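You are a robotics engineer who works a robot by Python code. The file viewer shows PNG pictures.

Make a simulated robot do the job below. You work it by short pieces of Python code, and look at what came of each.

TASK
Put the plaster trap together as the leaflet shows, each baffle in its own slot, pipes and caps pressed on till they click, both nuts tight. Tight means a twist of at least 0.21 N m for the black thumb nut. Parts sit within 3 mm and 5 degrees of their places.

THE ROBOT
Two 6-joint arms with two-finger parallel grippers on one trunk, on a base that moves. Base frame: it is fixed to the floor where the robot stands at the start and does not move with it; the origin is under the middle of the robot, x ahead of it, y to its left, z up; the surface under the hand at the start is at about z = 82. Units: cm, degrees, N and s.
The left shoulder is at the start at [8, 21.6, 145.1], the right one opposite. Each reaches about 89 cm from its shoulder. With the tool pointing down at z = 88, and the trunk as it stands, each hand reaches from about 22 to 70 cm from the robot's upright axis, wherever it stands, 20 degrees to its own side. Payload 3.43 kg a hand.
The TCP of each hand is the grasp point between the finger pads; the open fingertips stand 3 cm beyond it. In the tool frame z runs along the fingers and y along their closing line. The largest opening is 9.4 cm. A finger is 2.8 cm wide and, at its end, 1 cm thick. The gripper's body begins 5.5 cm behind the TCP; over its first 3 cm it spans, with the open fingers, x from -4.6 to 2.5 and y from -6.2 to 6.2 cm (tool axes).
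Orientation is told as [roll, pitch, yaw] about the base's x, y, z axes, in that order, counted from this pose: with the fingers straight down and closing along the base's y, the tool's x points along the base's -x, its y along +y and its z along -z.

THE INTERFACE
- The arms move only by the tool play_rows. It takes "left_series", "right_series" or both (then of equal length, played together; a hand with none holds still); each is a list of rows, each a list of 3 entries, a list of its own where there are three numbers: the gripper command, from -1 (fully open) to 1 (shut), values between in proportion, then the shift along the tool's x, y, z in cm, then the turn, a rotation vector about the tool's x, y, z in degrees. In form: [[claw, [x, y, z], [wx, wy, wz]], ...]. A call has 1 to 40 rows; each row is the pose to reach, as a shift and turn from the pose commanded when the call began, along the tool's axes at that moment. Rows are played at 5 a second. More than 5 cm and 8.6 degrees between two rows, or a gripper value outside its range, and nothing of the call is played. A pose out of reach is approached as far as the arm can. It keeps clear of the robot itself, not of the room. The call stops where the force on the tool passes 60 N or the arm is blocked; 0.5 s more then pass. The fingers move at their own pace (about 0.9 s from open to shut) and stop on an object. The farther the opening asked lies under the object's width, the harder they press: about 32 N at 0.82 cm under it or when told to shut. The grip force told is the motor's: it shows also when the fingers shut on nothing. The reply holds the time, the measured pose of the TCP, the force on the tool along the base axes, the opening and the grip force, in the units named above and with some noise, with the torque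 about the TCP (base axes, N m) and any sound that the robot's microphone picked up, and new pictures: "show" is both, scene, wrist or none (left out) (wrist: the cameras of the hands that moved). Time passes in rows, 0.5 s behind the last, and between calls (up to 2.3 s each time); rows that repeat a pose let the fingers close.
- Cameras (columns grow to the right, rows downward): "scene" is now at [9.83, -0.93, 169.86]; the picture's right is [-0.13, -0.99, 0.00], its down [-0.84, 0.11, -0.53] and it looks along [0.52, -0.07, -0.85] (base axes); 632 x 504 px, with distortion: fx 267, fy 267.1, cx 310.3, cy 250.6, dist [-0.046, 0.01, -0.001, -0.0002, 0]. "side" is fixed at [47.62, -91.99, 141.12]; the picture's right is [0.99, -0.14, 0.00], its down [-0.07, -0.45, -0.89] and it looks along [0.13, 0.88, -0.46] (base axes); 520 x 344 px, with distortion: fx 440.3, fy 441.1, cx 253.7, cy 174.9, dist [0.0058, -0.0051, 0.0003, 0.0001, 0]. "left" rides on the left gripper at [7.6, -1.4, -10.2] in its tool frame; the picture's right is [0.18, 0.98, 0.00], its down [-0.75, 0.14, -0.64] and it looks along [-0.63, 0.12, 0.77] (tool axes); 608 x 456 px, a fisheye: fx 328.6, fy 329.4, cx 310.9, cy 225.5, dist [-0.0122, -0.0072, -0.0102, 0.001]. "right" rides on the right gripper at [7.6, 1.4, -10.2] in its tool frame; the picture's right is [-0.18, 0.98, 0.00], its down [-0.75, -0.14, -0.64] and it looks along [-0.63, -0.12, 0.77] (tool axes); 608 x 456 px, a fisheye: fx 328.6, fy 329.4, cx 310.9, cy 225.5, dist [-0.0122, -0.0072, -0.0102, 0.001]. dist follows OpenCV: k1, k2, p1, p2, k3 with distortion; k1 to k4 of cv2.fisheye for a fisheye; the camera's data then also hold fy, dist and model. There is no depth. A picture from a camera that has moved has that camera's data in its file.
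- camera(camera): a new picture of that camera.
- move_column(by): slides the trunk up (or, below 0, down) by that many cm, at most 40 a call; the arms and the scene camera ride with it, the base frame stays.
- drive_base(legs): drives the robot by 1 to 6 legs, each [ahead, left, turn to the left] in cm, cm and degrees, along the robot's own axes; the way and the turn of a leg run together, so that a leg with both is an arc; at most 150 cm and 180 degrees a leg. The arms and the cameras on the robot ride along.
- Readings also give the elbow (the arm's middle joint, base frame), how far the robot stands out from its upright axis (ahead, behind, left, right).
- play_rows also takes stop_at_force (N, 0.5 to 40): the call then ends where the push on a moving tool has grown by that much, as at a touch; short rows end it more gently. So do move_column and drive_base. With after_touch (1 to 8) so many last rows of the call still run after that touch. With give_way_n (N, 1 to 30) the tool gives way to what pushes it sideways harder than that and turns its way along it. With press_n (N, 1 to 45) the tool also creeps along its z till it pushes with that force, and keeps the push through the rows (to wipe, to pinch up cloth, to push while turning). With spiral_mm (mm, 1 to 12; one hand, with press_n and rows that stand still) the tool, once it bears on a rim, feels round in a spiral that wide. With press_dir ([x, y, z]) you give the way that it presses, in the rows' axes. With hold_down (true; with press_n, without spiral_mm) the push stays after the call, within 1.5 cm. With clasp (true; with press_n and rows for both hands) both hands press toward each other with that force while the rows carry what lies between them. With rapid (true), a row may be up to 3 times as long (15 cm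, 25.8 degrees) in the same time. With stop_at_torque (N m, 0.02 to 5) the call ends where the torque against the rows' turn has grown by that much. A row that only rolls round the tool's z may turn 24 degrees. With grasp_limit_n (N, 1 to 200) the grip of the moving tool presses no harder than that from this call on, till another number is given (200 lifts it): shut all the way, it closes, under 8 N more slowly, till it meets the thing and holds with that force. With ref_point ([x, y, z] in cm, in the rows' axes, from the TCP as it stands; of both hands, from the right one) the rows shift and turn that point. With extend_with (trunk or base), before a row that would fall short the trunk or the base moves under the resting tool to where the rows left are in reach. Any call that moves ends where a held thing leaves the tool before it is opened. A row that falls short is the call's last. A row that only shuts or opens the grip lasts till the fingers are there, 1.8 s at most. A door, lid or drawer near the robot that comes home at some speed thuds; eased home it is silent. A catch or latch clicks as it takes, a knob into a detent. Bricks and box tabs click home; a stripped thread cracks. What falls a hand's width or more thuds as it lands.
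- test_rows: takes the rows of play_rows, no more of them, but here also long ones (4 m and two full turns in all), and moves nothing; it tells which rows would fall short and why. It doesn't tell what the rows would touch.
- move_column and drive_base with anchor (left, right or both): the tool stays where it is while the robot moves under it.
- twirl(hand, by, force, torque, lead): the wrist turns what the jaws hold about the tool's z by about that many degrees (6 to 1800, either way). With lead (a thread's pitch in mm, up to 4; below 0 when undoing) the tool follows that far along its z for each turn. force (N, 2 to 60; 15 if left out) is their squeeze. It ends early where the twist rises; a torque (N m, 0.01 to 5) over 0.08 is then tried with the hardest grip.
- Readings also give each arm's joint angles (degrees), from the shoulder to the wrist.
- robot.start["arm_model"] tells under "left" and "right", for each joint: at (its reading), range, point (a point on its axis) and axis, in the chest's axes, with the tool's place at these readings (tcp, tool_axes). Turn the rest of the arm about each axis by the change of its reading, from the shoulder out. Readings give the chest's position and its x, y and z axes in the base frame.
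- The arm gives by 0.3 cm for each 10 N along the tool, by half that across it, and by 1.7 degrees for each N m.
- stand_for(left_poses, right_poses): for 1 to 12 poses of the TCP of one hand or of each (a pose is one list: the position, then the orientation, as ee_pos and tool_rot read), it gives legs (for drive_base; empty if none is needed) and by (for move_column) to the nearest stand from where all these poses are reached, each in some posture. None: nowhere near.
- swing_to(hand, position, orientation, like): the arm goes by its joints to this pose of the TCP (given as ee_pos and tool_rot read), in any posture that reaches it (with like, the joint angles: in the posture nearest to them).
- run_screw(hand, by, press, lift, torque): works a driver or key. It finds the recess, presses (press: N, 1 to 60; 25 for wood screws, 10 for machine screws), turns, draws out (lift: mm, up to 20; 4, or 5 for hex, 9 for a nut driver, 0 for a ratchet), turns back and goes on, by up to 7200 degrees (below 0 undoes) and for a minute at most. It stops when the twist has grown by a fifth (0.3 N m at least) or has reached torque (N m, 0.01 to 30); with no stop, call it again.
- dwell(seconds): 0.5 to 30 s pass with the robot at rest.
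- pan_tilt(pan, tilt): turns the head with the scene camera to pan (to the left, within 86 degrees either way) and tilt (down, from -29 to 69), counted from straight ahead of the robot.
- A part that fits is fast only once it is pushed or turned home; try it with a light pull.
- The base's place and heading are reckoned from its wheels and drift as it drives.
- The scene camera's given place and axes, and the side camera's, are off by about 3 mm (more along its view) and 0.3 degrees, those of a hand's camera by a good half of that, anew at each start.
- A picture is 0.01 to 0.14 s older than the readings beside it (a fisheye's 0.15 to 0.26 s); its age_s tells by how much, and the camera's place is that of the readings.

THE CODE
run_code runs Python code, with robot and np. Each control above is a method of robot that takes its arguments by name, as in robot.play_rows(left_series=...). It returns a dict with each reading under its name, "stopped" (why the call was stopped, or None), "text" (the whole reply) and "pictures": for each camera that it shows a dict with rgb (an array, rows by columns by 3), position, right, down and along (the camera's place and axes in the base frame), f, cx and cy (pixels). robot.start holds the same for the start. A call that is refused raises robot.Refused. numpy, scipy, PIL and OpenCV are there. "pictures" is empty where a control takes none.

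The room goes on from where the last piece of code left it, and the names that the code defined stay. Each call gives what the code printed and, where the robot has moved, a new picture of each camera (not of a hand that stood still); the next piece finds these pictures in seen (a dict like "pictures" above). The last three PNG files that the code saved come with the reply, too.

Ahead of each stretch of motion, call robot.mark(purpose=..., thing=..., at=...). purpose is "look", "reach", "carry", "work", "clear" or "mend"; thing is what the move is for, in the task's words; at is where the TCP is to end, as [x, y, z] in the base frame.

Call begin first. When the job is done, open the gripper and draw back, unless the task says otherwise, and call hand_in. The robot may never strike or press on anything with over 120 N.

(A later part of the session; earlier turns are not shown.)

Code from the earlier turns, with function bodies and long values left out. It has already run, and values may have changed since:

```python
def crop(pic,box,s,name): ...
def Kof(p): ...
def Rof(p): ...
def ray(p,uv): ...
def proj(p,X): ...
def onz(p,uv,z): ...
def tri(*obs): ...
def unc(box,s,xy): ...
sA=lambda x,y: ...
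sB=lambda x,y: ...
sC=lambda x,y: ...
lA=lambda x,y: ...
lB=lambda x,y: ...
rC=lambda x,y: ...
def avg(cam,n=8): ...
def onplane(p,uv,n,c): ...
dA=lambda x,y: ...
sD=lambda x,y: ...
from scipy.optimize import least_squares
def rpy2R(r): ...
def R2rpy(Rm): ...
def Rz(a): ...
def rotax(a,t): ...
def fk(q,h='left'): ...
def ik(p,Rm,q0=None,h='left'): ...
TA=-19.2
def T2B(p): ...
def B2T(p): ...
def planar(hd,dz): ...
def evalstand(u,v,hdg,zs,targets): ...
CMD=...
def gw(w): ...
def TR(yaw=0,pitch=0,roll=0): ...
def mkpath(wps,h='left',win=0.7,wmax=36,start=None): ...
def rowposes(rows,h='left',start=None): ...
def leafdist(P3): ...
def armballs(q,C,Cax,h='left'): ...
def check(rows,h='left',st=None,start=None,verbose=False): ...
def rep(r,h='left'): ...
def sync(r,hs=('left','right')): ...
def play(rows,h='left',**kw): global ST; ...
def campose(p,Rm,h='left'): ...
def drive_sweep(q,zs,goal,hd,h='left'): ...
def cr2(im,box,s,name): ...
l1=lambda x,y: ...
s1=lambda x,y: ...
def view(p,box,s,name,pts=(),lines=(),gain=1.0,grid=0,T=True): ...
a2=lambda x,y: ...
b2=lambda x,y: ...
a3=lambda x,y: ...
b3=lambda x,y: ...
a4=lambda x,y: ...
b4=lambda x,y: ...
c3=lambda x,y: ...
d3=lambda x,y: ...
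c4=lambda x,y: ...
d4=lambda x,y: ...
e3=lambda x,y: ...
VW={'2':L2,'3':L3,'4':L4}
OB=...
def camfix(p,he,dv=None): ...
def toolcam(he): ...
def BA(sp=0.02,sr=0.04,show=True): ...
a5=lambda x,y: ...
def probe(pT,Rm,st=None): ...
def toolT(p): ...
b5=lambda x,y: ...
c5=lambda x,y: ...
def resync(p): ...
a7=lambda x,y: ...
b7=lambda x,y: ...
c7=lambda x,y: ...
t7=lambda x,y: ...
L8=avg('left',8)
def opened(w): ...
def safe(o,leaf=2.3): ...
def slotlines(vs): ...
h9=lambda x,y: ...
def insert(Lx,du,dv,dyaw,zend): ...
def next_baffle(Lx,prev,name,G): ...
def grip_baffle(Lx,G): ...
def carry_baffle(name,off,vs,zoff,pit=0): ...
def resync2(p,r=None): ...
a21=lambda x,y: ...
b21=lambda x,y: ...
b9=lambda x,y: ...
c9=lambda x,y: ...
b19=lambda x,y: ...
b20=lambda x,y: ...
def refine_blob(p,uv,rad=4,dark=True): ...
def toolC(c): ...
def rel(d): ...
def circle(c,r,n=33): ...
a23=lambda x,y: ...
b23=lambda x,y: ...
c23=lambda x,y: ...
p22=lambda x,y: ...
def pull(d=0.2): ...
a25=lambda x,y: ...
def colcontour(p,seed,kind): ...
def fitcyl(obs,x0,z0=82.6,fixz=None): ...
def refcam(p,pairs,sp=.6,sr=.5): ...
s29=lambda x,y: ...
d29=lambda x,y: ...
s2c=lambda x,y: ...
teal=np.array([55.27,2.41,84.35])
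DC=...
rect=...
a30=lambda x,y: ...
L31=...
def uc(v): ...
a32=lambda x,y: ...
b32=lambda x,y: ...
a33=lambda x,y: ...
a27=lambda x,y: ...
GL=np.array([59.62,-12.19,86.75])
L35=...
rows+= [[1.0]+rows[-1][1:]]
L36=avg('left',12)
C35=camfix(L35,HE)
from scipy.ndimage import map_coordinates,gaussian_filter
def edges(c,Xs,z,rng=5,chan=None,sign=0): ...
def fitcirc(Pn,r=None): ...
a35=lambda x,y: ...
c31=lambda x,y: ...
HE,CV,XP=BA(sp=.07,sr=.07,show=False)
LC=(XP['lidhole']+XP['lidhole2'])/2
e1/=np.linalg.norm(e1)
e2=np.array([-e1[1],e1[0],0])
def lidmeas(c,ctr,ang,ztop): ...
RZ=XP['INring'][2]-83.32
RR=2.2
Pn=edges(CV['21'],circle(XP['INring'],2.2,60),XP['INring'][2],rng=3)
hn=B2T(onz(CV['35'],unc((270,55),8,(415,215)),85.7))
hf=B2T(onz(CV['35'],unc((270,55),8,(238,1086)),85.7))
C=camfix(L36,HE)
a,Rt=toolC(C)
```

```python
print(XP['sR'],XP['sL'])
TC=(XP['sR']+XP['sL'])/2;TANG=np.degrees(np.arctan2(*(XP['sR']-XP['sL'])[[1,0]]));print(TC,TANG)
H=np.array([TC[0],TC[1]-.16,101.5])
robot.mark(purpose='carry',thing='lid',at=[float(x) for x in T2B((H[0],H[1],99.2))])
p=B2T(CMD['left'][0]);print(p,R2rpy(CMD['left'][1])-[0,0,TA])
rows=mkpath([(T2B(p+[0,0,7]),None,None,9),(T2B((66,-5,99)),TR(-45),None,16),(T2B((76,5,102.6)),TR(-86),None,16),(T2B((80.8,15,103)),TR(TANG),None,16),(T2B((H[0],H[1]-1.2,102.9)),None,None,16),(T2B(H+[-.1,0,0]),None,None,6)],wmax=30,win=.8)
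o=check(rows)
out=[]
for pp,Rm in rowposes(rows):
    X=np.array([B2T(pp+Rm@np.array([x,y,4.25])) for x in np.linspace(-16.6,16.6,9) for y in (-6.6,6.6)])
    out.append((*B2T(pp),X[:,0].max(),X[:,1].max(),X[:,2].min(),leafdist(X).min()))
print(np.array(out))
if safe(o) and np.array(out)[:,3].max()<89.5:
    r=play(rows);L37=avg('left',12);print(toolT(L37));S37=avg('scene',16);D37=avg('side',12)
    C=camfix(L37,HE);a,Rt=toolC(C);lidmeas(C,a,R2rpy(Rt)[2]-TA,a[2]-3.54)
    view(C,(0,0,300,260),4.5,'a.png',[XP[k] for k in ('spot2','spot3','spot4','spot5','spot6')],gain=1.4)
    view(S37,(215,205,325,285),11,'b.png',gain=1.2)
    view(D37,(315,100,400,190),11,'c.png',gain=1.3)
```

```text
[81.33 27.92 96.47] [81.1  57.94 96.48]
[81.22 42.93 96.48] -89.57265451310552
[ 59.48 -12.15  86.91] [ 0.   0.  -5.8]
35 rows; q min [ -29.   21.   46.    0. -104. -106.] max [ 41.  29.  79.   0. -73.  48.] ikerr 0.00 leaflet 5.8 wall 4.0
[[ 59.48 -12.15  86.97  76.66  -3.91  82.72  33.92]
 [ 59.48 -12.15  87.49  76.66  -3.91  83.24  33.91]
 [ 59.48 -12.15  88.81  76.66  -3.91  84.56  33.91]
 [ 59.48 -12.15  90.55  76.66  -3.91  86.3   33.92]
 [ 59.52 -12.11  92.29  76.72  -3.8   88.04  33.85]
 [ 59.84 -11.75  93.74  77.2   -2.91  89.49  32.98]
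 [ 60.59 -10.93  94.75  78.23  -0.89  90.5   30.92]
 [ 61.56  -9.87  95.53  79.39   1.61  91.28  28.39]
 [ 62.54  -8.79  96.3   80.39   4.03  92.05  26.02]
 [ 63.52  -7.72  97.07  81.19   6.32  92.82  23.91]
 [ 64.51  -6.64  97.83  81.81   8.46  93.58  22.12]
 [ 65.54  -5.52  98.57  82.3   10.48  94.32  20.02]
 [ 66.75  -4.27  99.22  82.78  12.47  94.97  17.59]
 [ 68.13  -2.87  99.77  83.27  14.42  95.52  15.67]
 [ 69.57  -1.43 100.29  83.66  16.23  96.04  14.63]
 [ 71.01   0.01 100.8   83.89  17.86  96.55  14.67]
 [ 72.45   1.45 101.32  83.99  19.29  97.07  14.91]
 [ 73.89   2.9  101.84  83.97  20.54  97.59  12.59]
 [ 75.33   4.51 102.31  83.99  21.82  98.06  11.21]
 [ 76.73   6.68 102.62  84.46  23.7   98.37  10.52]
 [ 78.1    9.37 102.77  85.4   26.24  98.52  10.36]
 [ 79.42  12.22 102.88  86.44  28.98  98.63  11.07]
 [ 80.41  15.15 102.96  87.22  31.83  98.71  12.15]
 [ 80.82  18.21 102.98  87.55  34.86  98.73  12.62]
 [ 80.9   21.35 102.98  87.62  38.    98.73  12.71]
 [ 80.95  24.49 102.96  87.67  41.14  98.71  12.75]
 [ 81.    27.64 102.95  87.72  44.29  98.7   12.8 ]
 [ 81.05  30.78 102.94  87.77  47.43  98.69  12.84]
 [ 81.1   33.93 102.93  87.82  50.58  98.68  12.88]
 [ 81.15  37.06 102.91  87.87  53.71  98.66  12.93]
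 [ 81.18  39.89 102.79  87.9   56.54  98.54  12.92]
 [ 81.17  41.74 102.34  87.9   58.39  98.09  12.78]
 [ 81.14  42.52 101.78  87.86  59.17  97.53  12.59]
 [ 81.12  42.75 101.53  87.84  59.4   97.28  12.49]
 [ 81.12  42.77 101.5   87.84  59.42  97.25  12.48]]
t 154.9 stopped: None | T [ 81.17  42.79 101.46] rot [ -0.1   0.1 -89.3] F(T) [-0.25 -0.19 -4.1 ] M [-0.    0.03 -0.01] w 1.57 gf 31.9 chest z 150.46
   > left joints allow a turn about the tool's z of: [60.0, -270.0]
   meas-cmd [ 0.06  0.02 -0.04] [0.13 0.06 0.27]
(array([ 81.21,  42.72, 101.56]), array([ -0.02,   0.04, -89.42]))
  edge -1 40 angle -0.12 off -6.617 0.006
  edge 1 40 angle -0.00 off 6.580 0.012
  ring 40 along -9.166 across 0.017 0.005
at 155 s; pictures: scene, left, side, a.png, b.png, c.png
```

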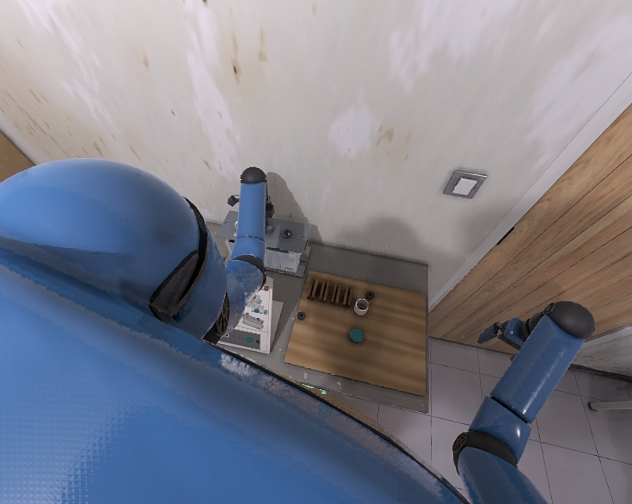

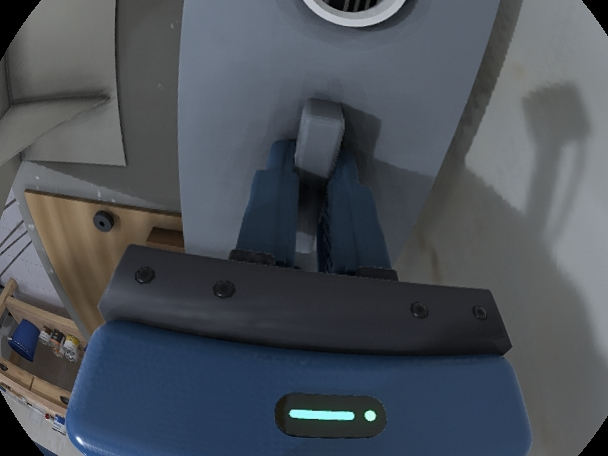

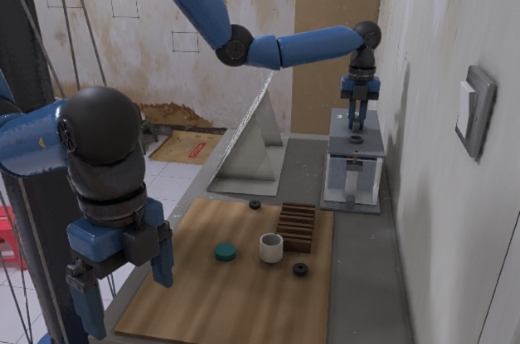

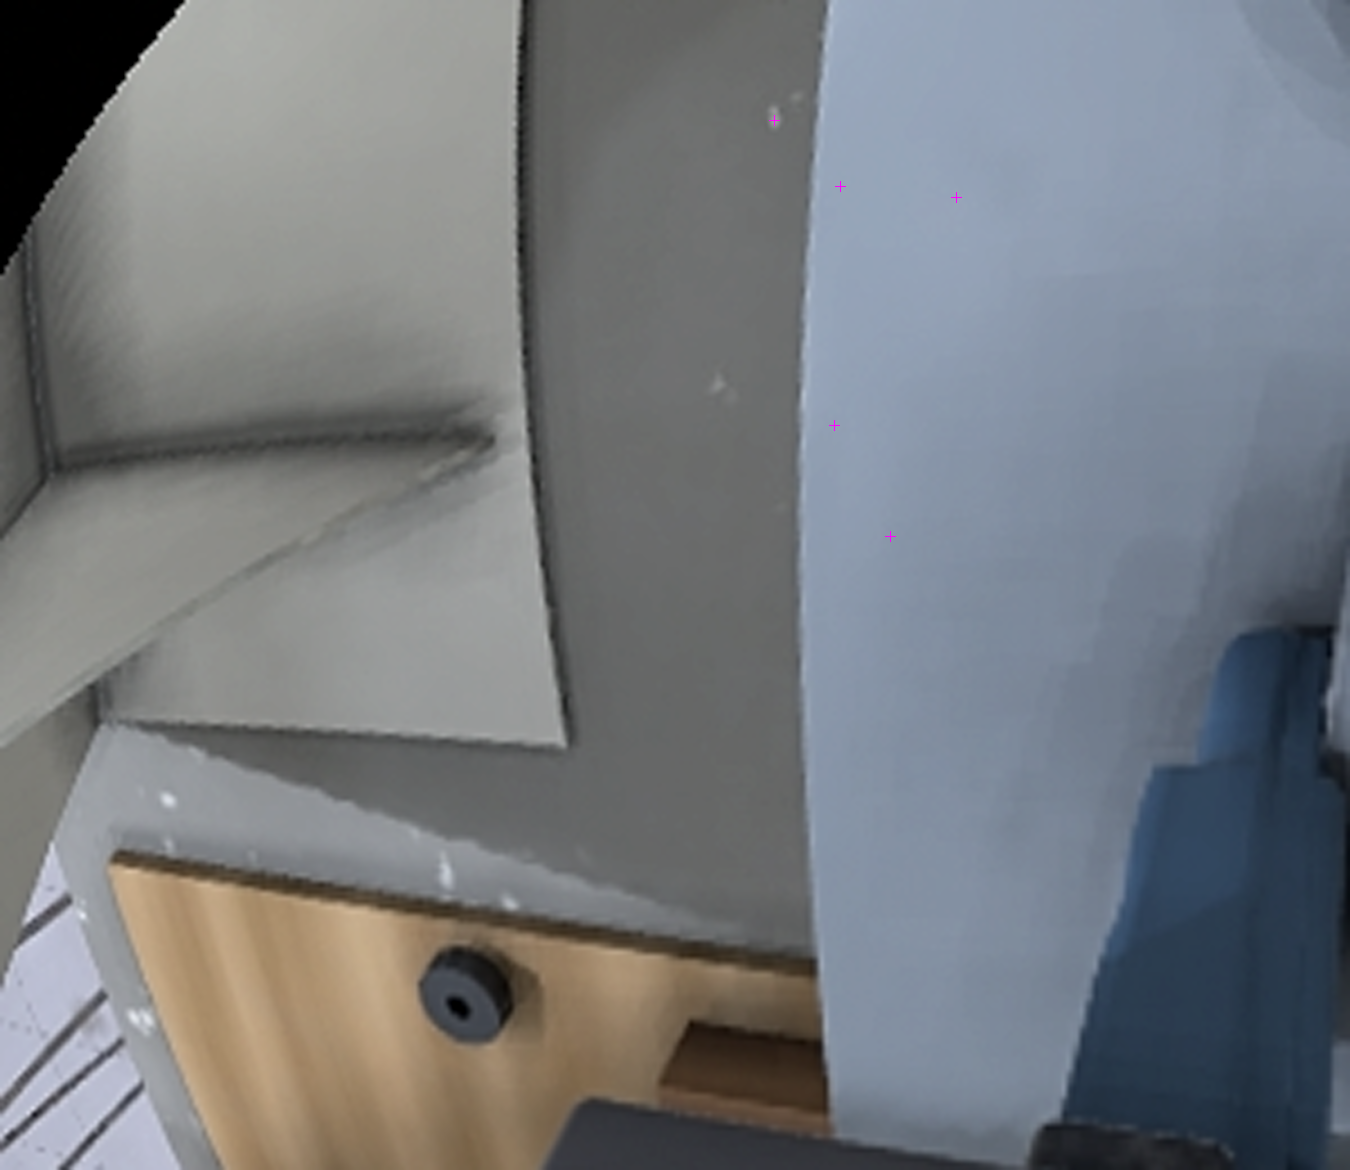

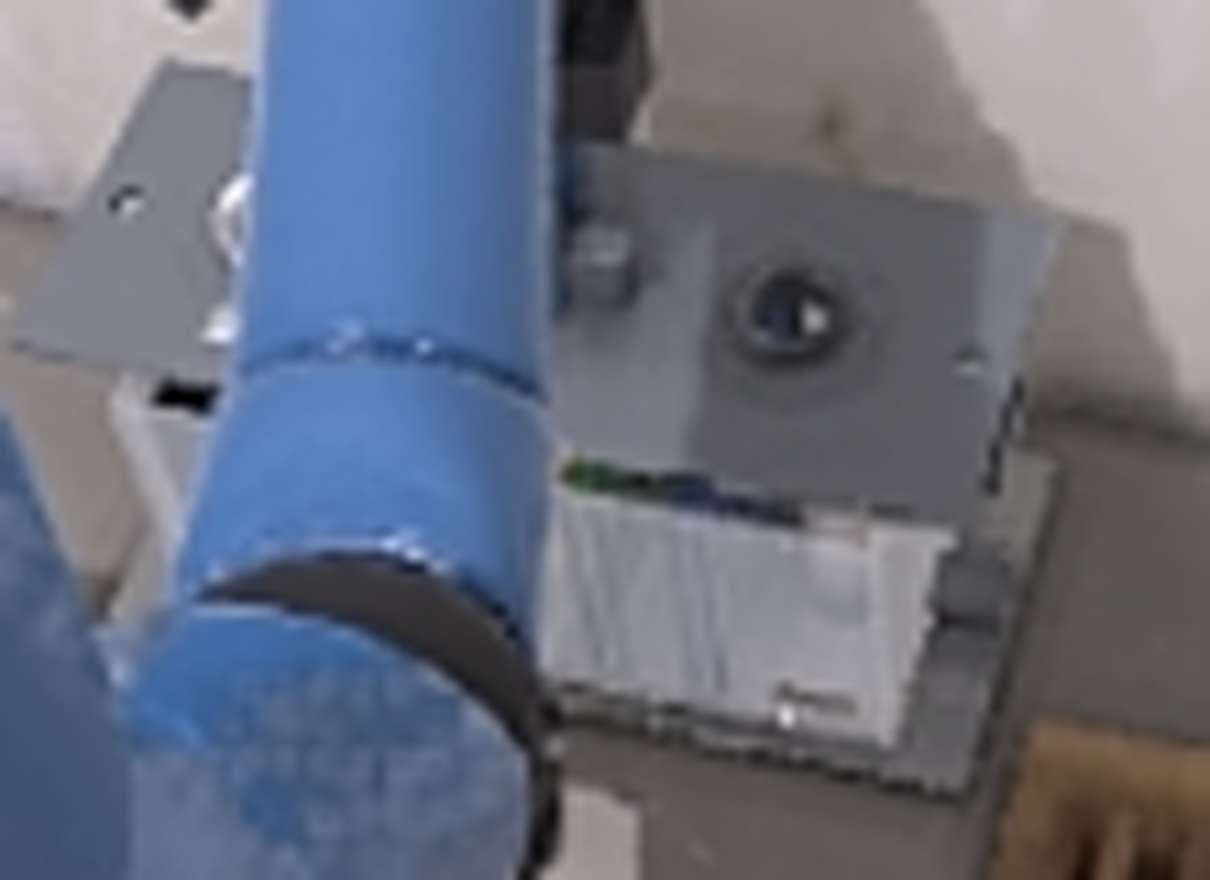

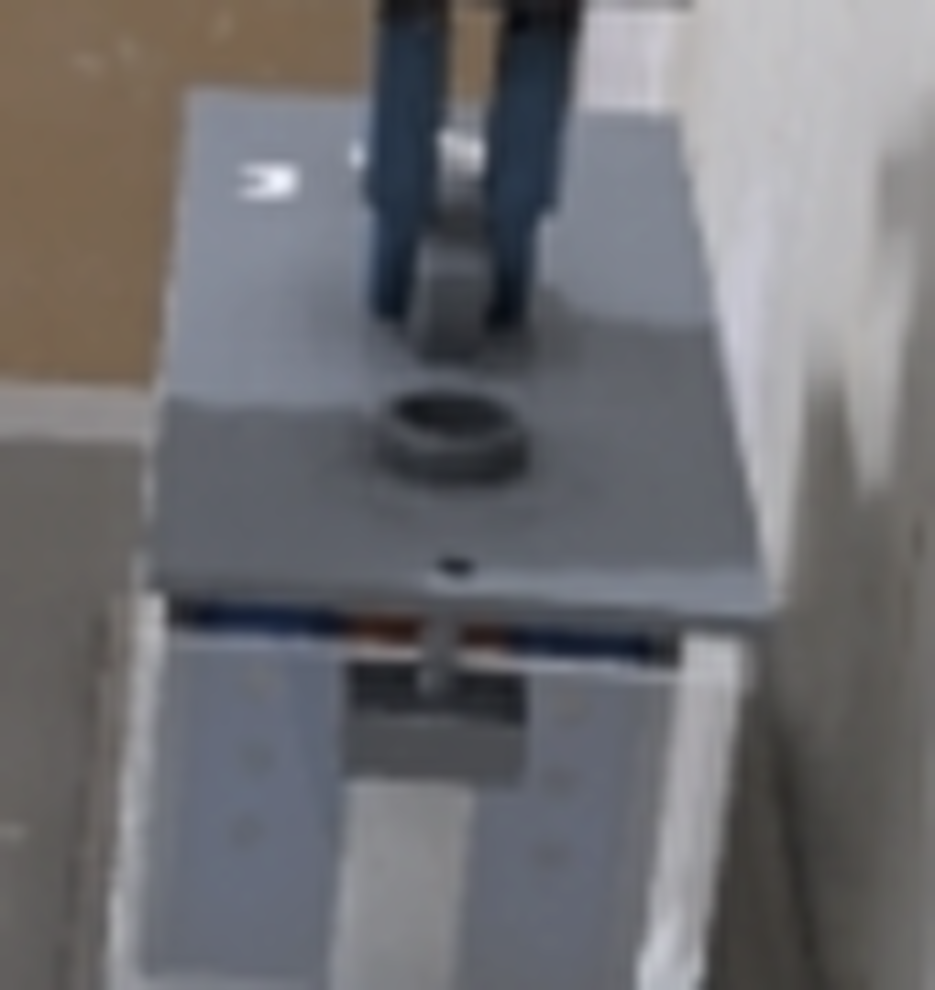

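```python
rows=mkpath([(rel((.02,.02,-.4)),Rz(-.1)@CMD['left'][1],None,1.5),(rel((.02,.02,-2.8)),None,None,1.5)],win=.3)
r=play(rows,stop_at_force=8);L38=avg('left',8);print(toolT(L38));S38=avg('scene',12);D38=avg('side',12)
C=camfix(L38,HE);a,Rt=toolC(C);lidmeas(C,a,R2rpy(Rt)[2]-TA,a[2]-3.54)
view(S38,(215,205,325,285),11,'b.png',gain=1.2)
view(D38,(315,100,400,190),11,'c.png',gain=1.3)
```

```text
t 157.7 stopped: stopped in row 11 (left hand): the force on the tool changed by as much as was asked; the commanded pose now lies on the row's line, as far along as the tool got | T [81.26 42.81 99.11] rot [  0.    0.  -89.5] F(T) [ 0.3   1.27 -0.9 ] M [-0.17 -0.09 -0.05] w 1.57 gf 31.7 chest z 150.35
   > left joints allow a turn about the tool's z of: [60.0, -270.0]
   > stopped in row 11 (left hand): the force on the tool changed by as much as was asked; the commanded pose now lies on the row's line, as far along as the tool got
   meas-cmd [0. 0. 0.] [0. 0. 0.]
(array([81.35, 42.98, 99.19]), array([  0.07,  -0.1 , -89.45]))
  edge -1 40 angle -0.19 off -6.601 0.009
  edge 1 40 angle -0.05 off 6.589 0.016
  ring 40 along -9.162 across 0.025 0.003
at 158 s; pictures: scene, left, side, b.png, c.png
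```

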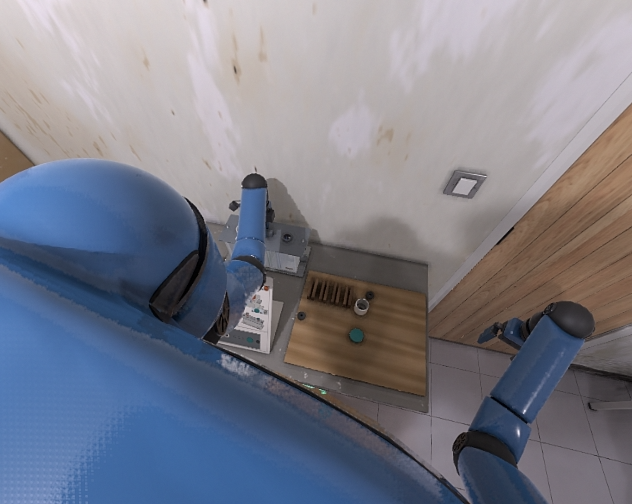

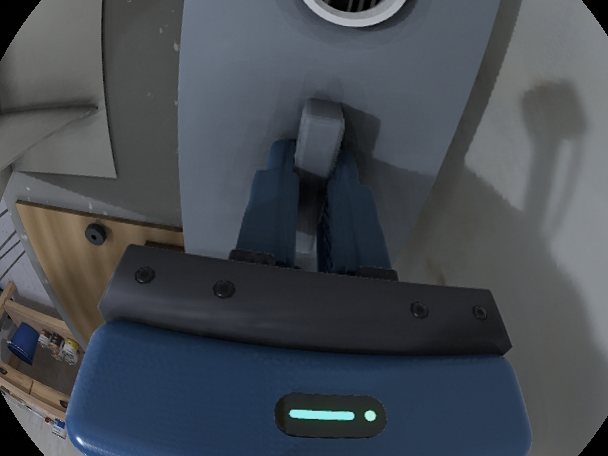

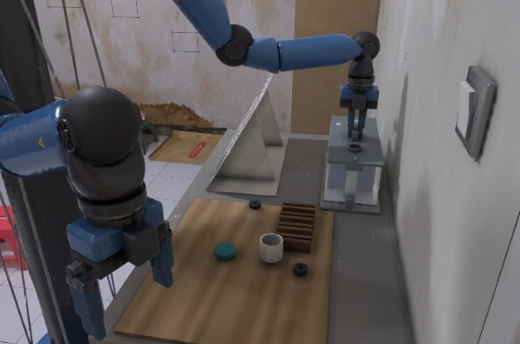

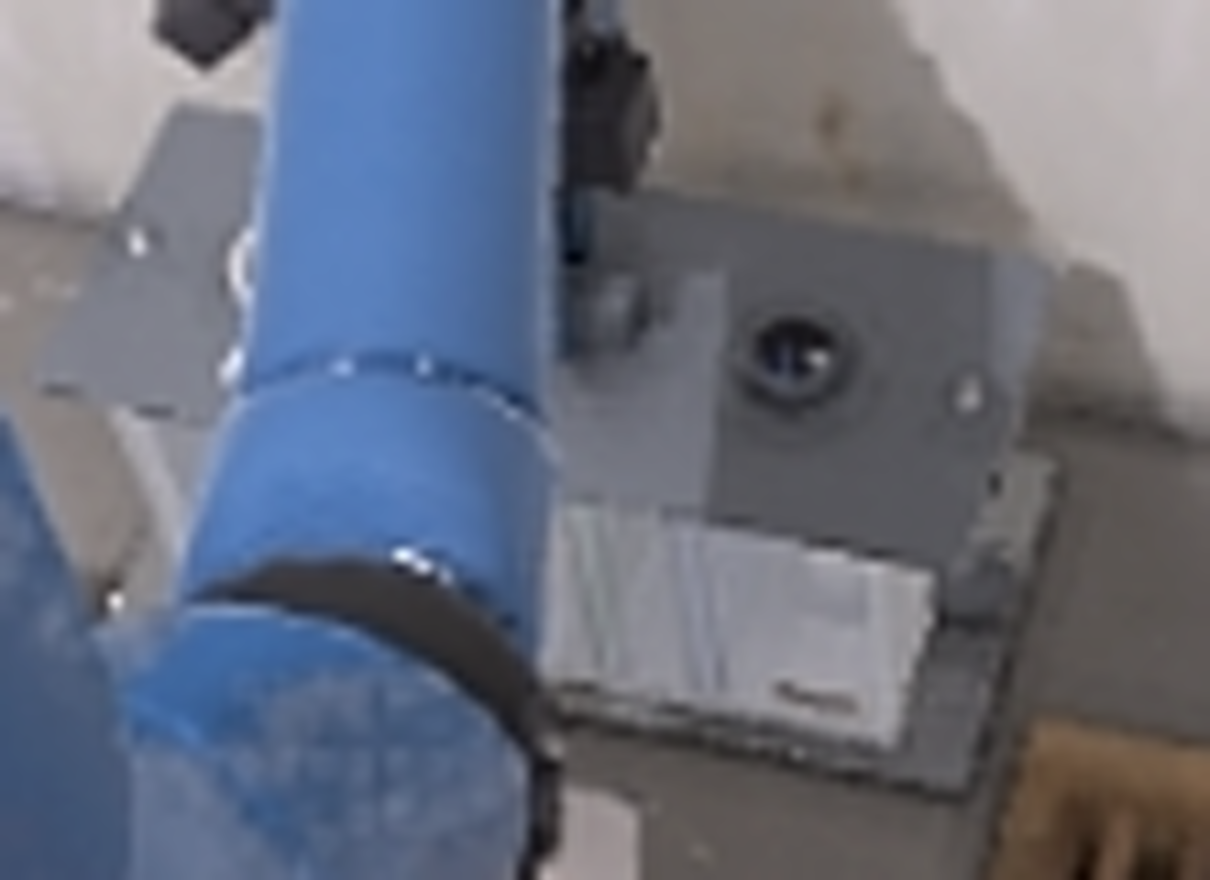

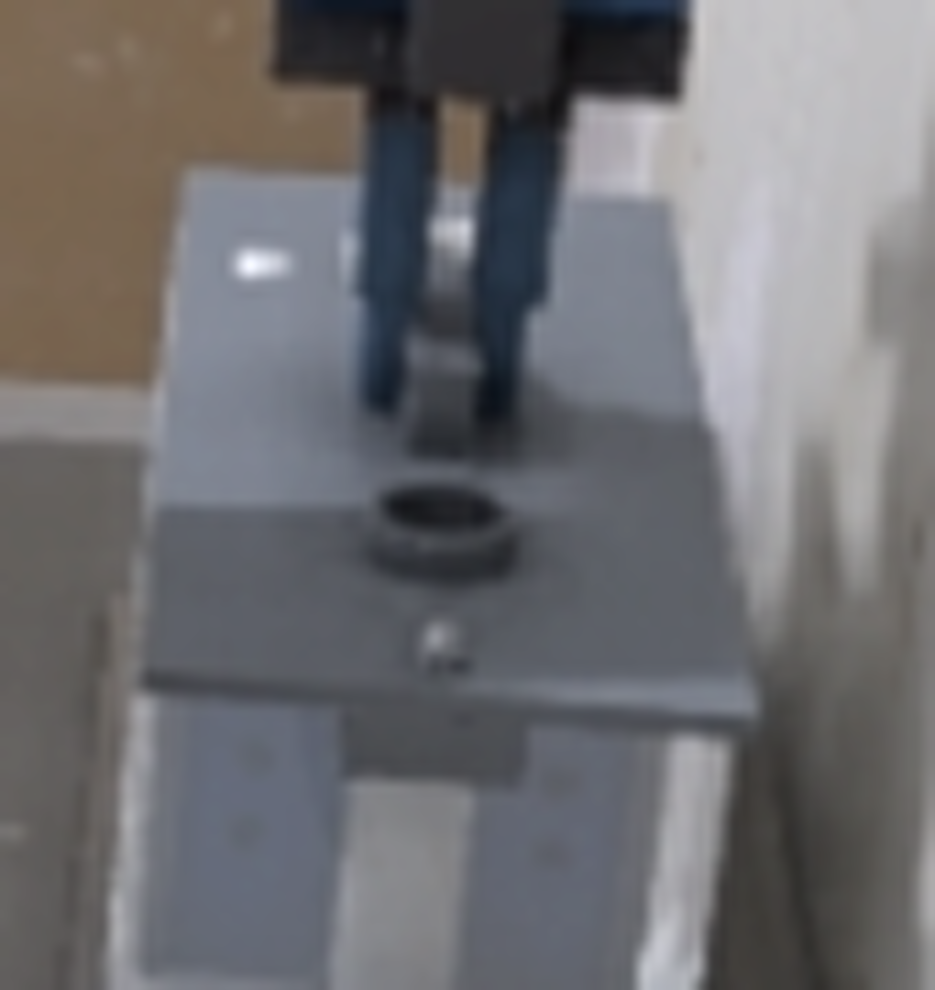

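```python
view(camfix(L8,HE),(505,255,565,315),16,'a.png',gain=1.2)
view(CV['20'],(60,185,120,250),16,'b.png',gain=1.5)
view(CV['35'],(440,170,560,300),8,'c.png',gain=1.5)
# camera housing from the side picture at the red baffle's seat
DCc=lambda p:dict(DC,rgb=p['rgb'])
n=T2B((0,1,0))
for q in ((846,405),(876,438),(880,376),(908,405)): print('housing',B2T(onplane(DC,unc((150,20),5,q),n,45.9))-[81.06,47.36,93.23])
# wall foot
for c,uv in ((CV['7'],b7(600,1085)),(CV['7'],b7(945,1165)),(CV['19'],b19(200,1025)),(CV['23'],a23(330,300)),(CV['32'],b32(1215,330))): print('table back edge',B2T(onz(c,uv,81.9)))
```

```text
housing [-9.95 -1.46 11.  ]
housing [-8.19 -1.46  9.24]
housing [-8.26 -1.46 12.73]
housing [-6.63 -1.46 11.22]
table back edge [91.72 67.61 81.9 ]
table back edge [91.55 77.07 81.9 ]
table back edge [91.85 22.62 81.9 ]
table back edge [91.78 29.36 81.9 ]
table back edge [91.85 58.79 81.9 ]
at 158 s; pictures: a.png, b.png, c.png
```

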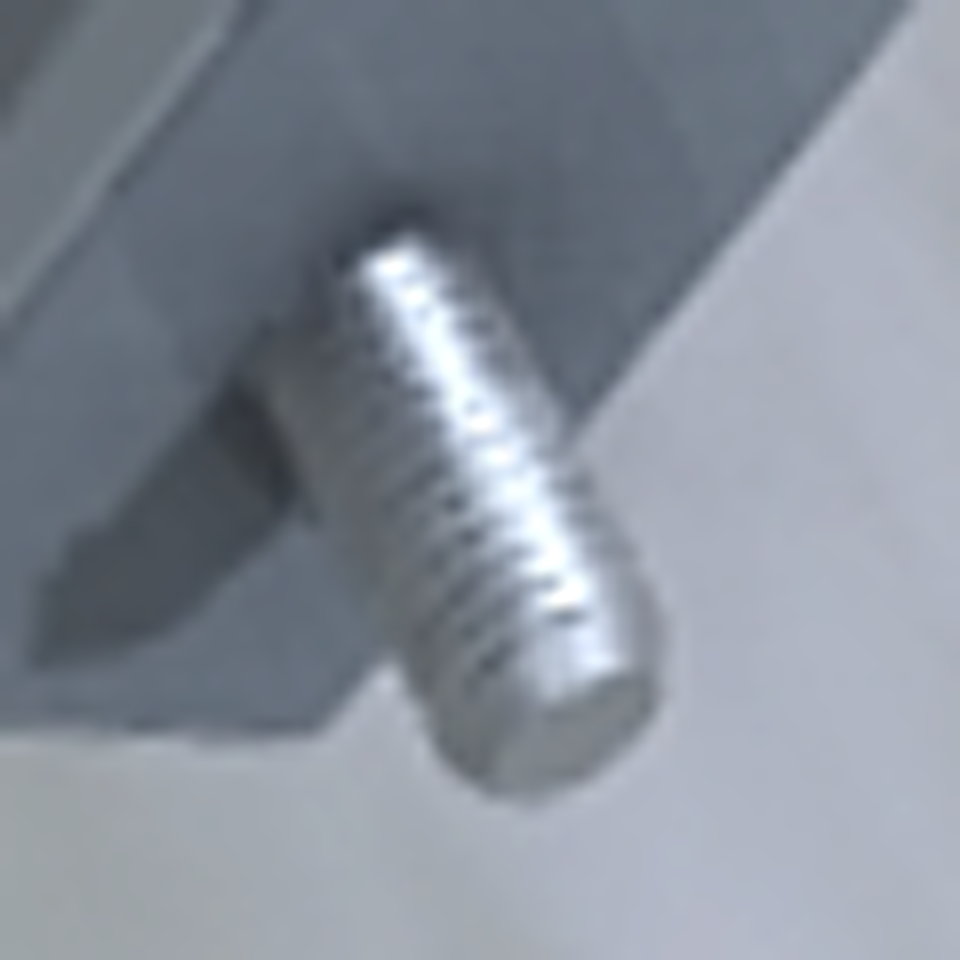

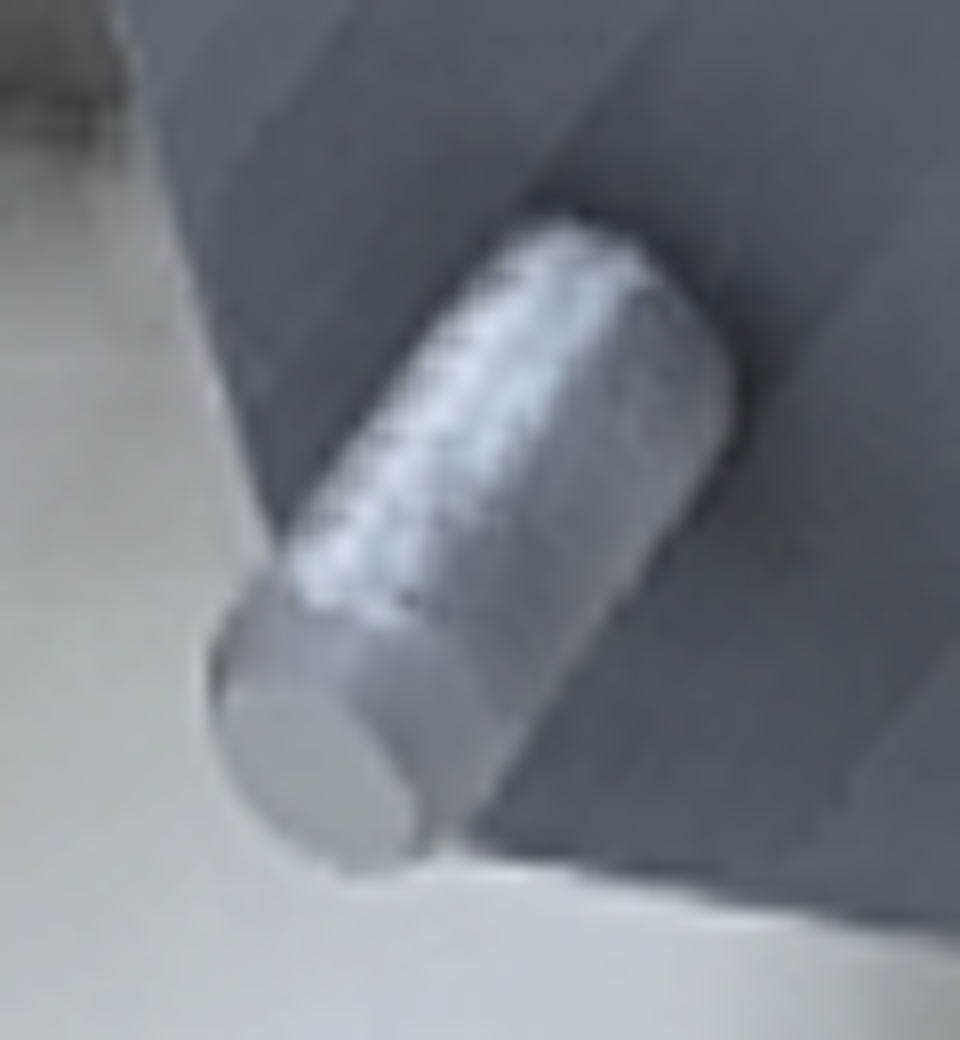

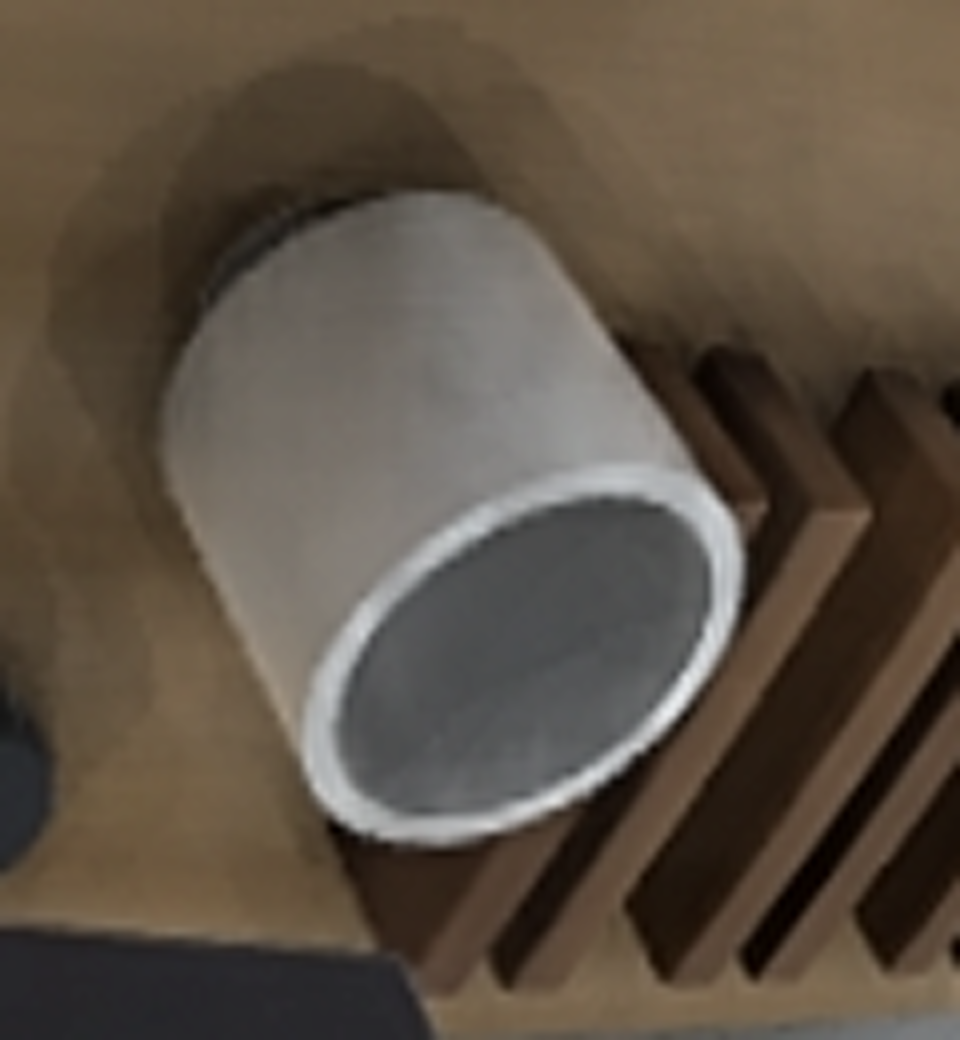

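```python
resync2(L38);p=B2T(CMD['left'][0])
robot.mark(purpose='clear',thing='lid',at=[float(x) for x in T2B((p[0],p[1],103))])
GN=np.array([XP['nutR'][0],XP['nutR'][1],86.0])
rows,s0=opened(3.0)
rows+=mkpath([(T2B((p[0],p[1],103.3)),None,None,10),(T2B((77,20,102.5)),TR(-42),gw(3.8),20),(T2B(GN+[0.5,1.5,9]),TR(-3),gw(4.4),20),(T2B(GN+[0,0,3.6]),TR(0),None,10)],start=s0,wmax=40)
o=check(rows);print(o[:,7].round(1))
if safe(o):
    robot.mark(purpose='reach',thing='thumb nut',at=[float(x) for x in T2B(GN)])
    r=play(rows);L39=avg('left',16);print(toolT(L39))
    C=camfix(L39,HE)
    view(C,(230,30,440,220),6,'a.png',[XP['nutR'],XP['cup']],lines=[circle(XP['nutR'],1.4)],gain=1.8)
```

```text
21 rows; q min [ -10.   19.   54.   -0. -107. -106.] max [ 41.  29.  87.   0. -80.  34.] ikerr 0.00 leaflet 4.8 wall 3.9
[ 5.5  5.5  5.8  6.3  6.5  5.9  5.3  4.8  4.8  5.4  6.4  7.5  8.8 10.3 12.  13.4 14.1 14.4 14.7 14.8 14.8]
t 162.7 stopped: None | T [71.37 -0.45 89.46] rot [0.2 0.3 0. ] F(T) [-0.9   1.06  0.2 ] M [-0.   -0.02  0.  ] w 4.38 gf 0.0 chest z 150.35
   > left joints allow a turn about the tool's z of: [200.0, -130.0]
   meas-cmd [-0.19 -0.11 -0.14] [ 0.29  0.22 -0.  ]
(array([71.45, -0.53, 89.54]), array([ 0.25,  0.24, -0.05]))
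at 163 s; pictures: scene, left, side, a.png
```

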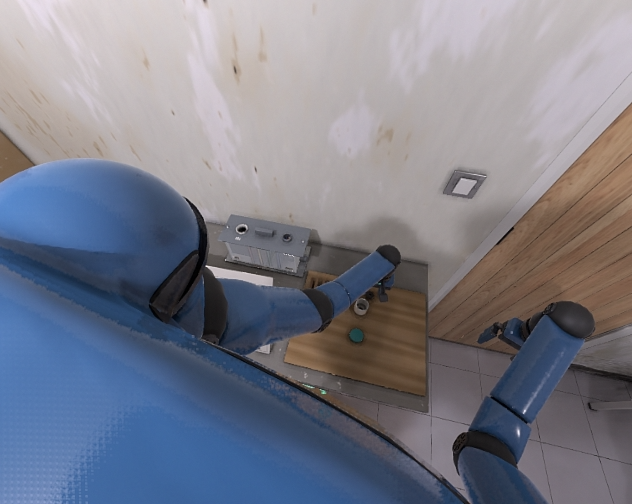

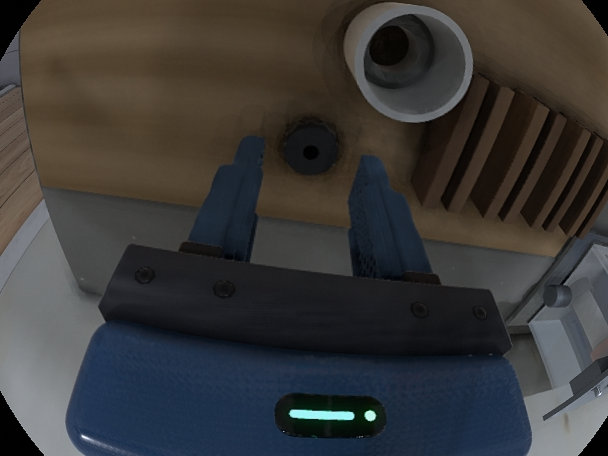

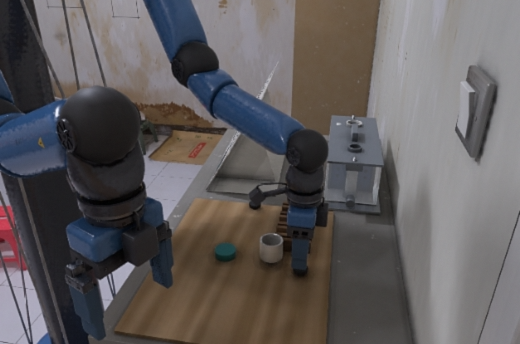

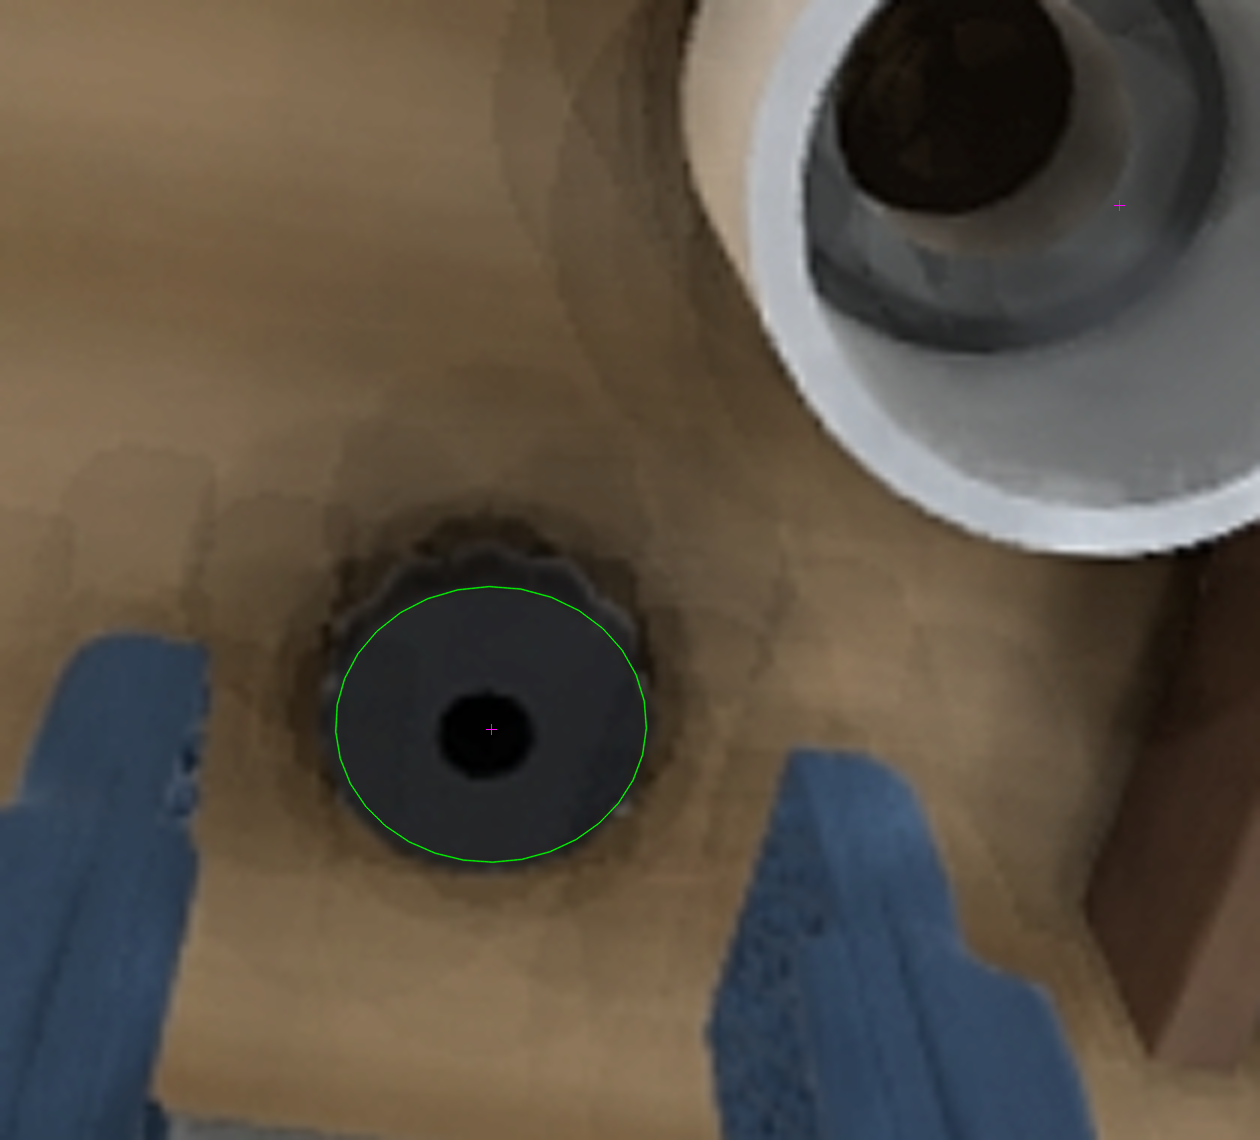

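```python
def nutpos(c,uv,z):
    return B2T(onz(c,uv,z))
n=nutpos(C,unc((230,30),6,(487,735)),84.05);a,Rt=toolC(C);d=np.array([n[0],n[1],86.0])-a;print(n,a,d)
rows=mkpath([(rel((d[0],d[1],-1.3)),TR(0,-.1,-.1),None,5),(rel(d),None,gw(4.0),5)],win=.5)
rows+= [[1.0]+rows[-1][1:]]
r=play(rows,stop_at_force=8);L40=avg('left',16);print(toolT(L40))
C=camfix(L40,HE);a,Rt=toolC(C)
view(C,(240,110,390,250),8,'a.png',[(a[0],a[1],84.05)],lines=[circle((a[0],a[1],84.05),1.45)],gain=2.2)
```

```text
[71.63 -0.36 84.05] [71.45 -0.54 89.54] [ 0.18  0.17 -3.54]
t 165.2 stopped: None | T [71.55 -0.22 85.8 ] rot [ 0.  -0.3  0. ] F(T) [-1.27  0.3   2.  ] M [ 0.03 -0.01  0.01] w 2.84 gf 32.5 chest z 150.35
   > left joints allow a turn about the tool's z of: [200.0, -130.0]
   meas-cmd [-0.19 -0.05 -0.26] [ 0.03 -0.22  0.  ]
(array([71.56, -0.23, 86.03]), array([-0.01, -0.22, -0.17]))
at 165 s; pictures: scene, left, side, a.png
```

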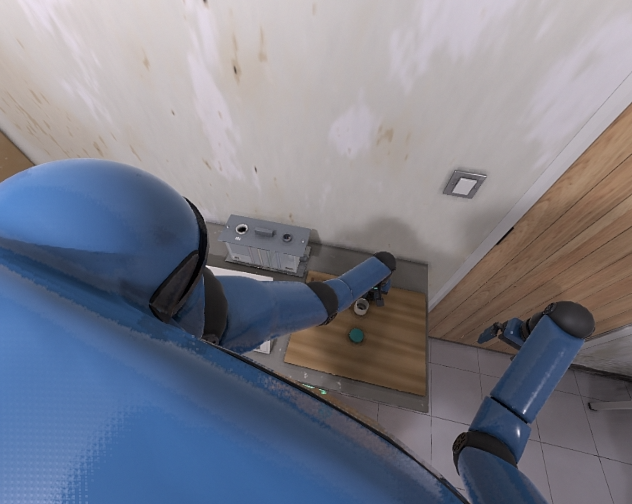

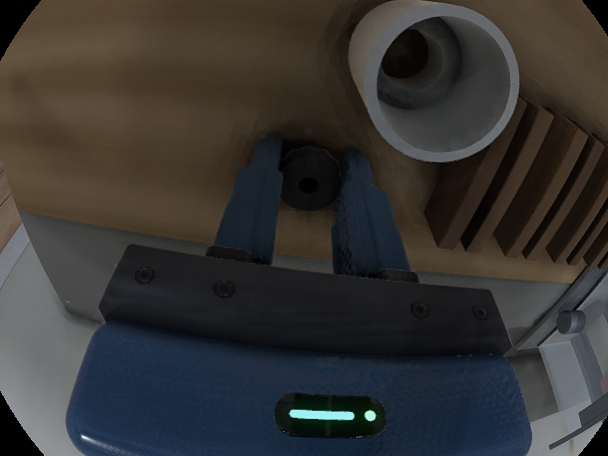

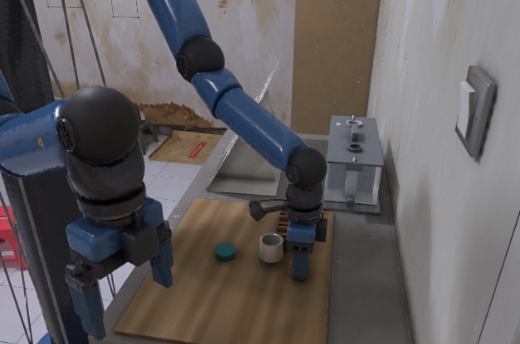

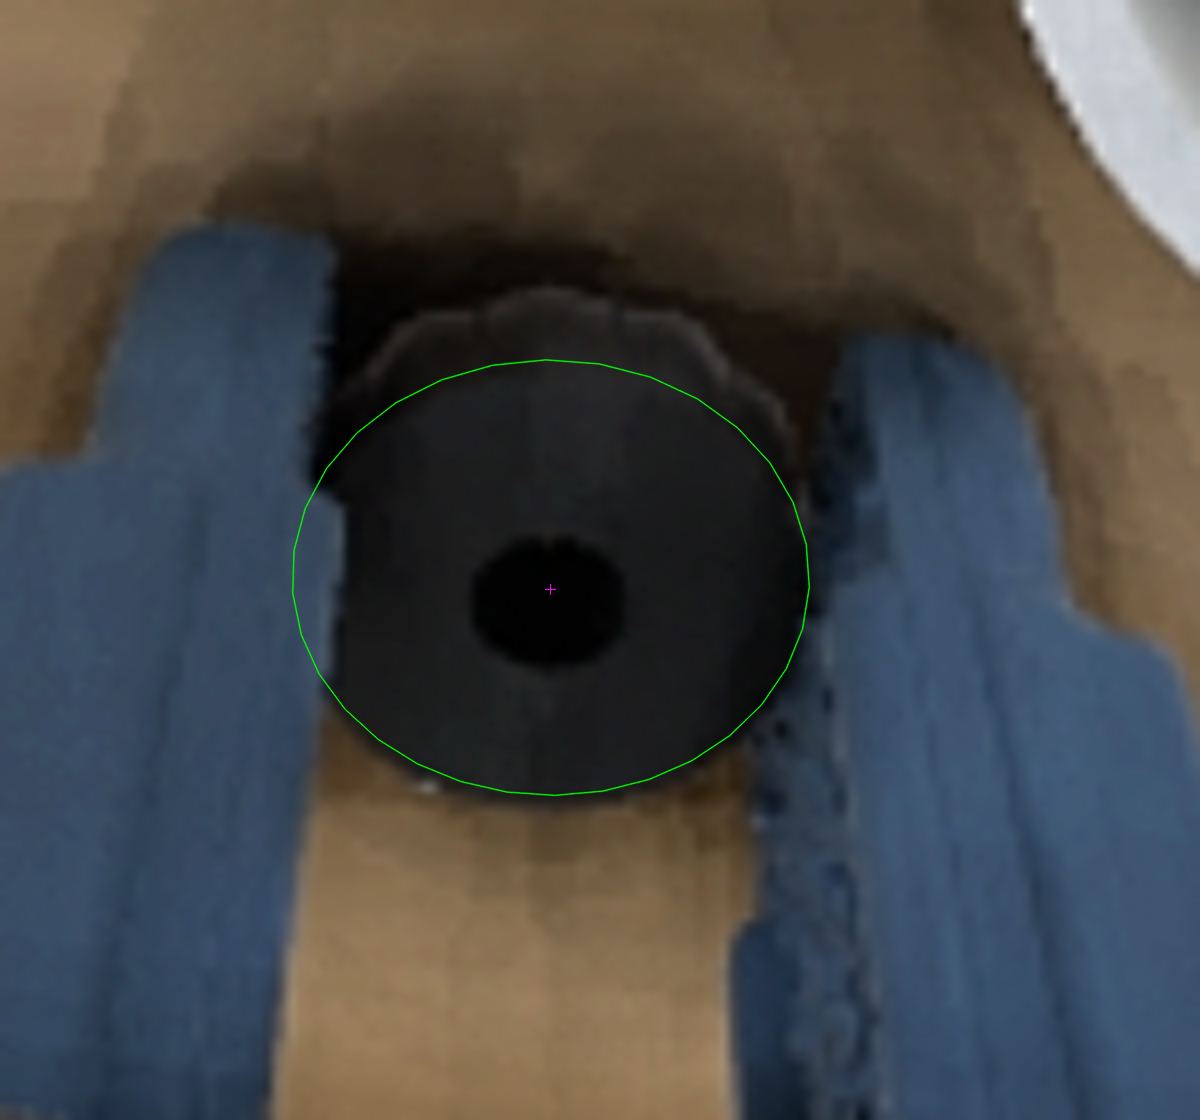

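```python
SR=XP['sR'].copy()
robot.mark(purpose='carry',thing='thumb nut',at=[float(x) for x in T2B((SR[0],SR[1],99.6))])
p=B2T(CMD['left'][0])
H=np.array([SR[0]+.1,SR[1],103.8])
rows=mkpath([(T2B(p+[0,0,6.5]),None,None,12),(T2B((77,12,102)),TR(25),None,20),(T2B((H[0]-.4,H[1]-2,104.3)),TR(48),None,20),(T2B(H),TR(50),None,8)],wmax=40)
o=check(rows)
if safe(o):
    r=play(rows);L41=avg('left',16);print(toolT(L41))
    C=camfix(L41,HE);a,Rt=toolC(C)
    view(C,(230,70,400,230),7,'a.png',[SR,(a[0],a[1],a[2]-1.9)],lines=[circle(SR,.28)],gain=1.4)
```

```text
16 rows; q min [ -10.   22.   41.    0. -106.   34.] max [ 25.  29.  82.   0. -71.  50.] ikerr 0.00 leaflet 6.5 wall 4.7
t 168.8 stopped: None | T [ 81.28  27.66 103.7 ] rot [ 0.2  0.1 49.9] F(T) [-0.43 -1.21  0.2 ] M [-0.01  0.03  0.04] w 2.84 gf 31.8 chest z 150.35
   > left joints allow a turn about the tool's z of: [220.0, -120.0]
   meas-cmd [-0.14 -0.25 -0.1 ] [ 0.12  0.19 -0.1 ]
(array([ 81.41,  27.78, 103.76]), array([ 0.19, -0.04, 50.07]))
at 169 s; pictures: scene, left, side, a.png
```

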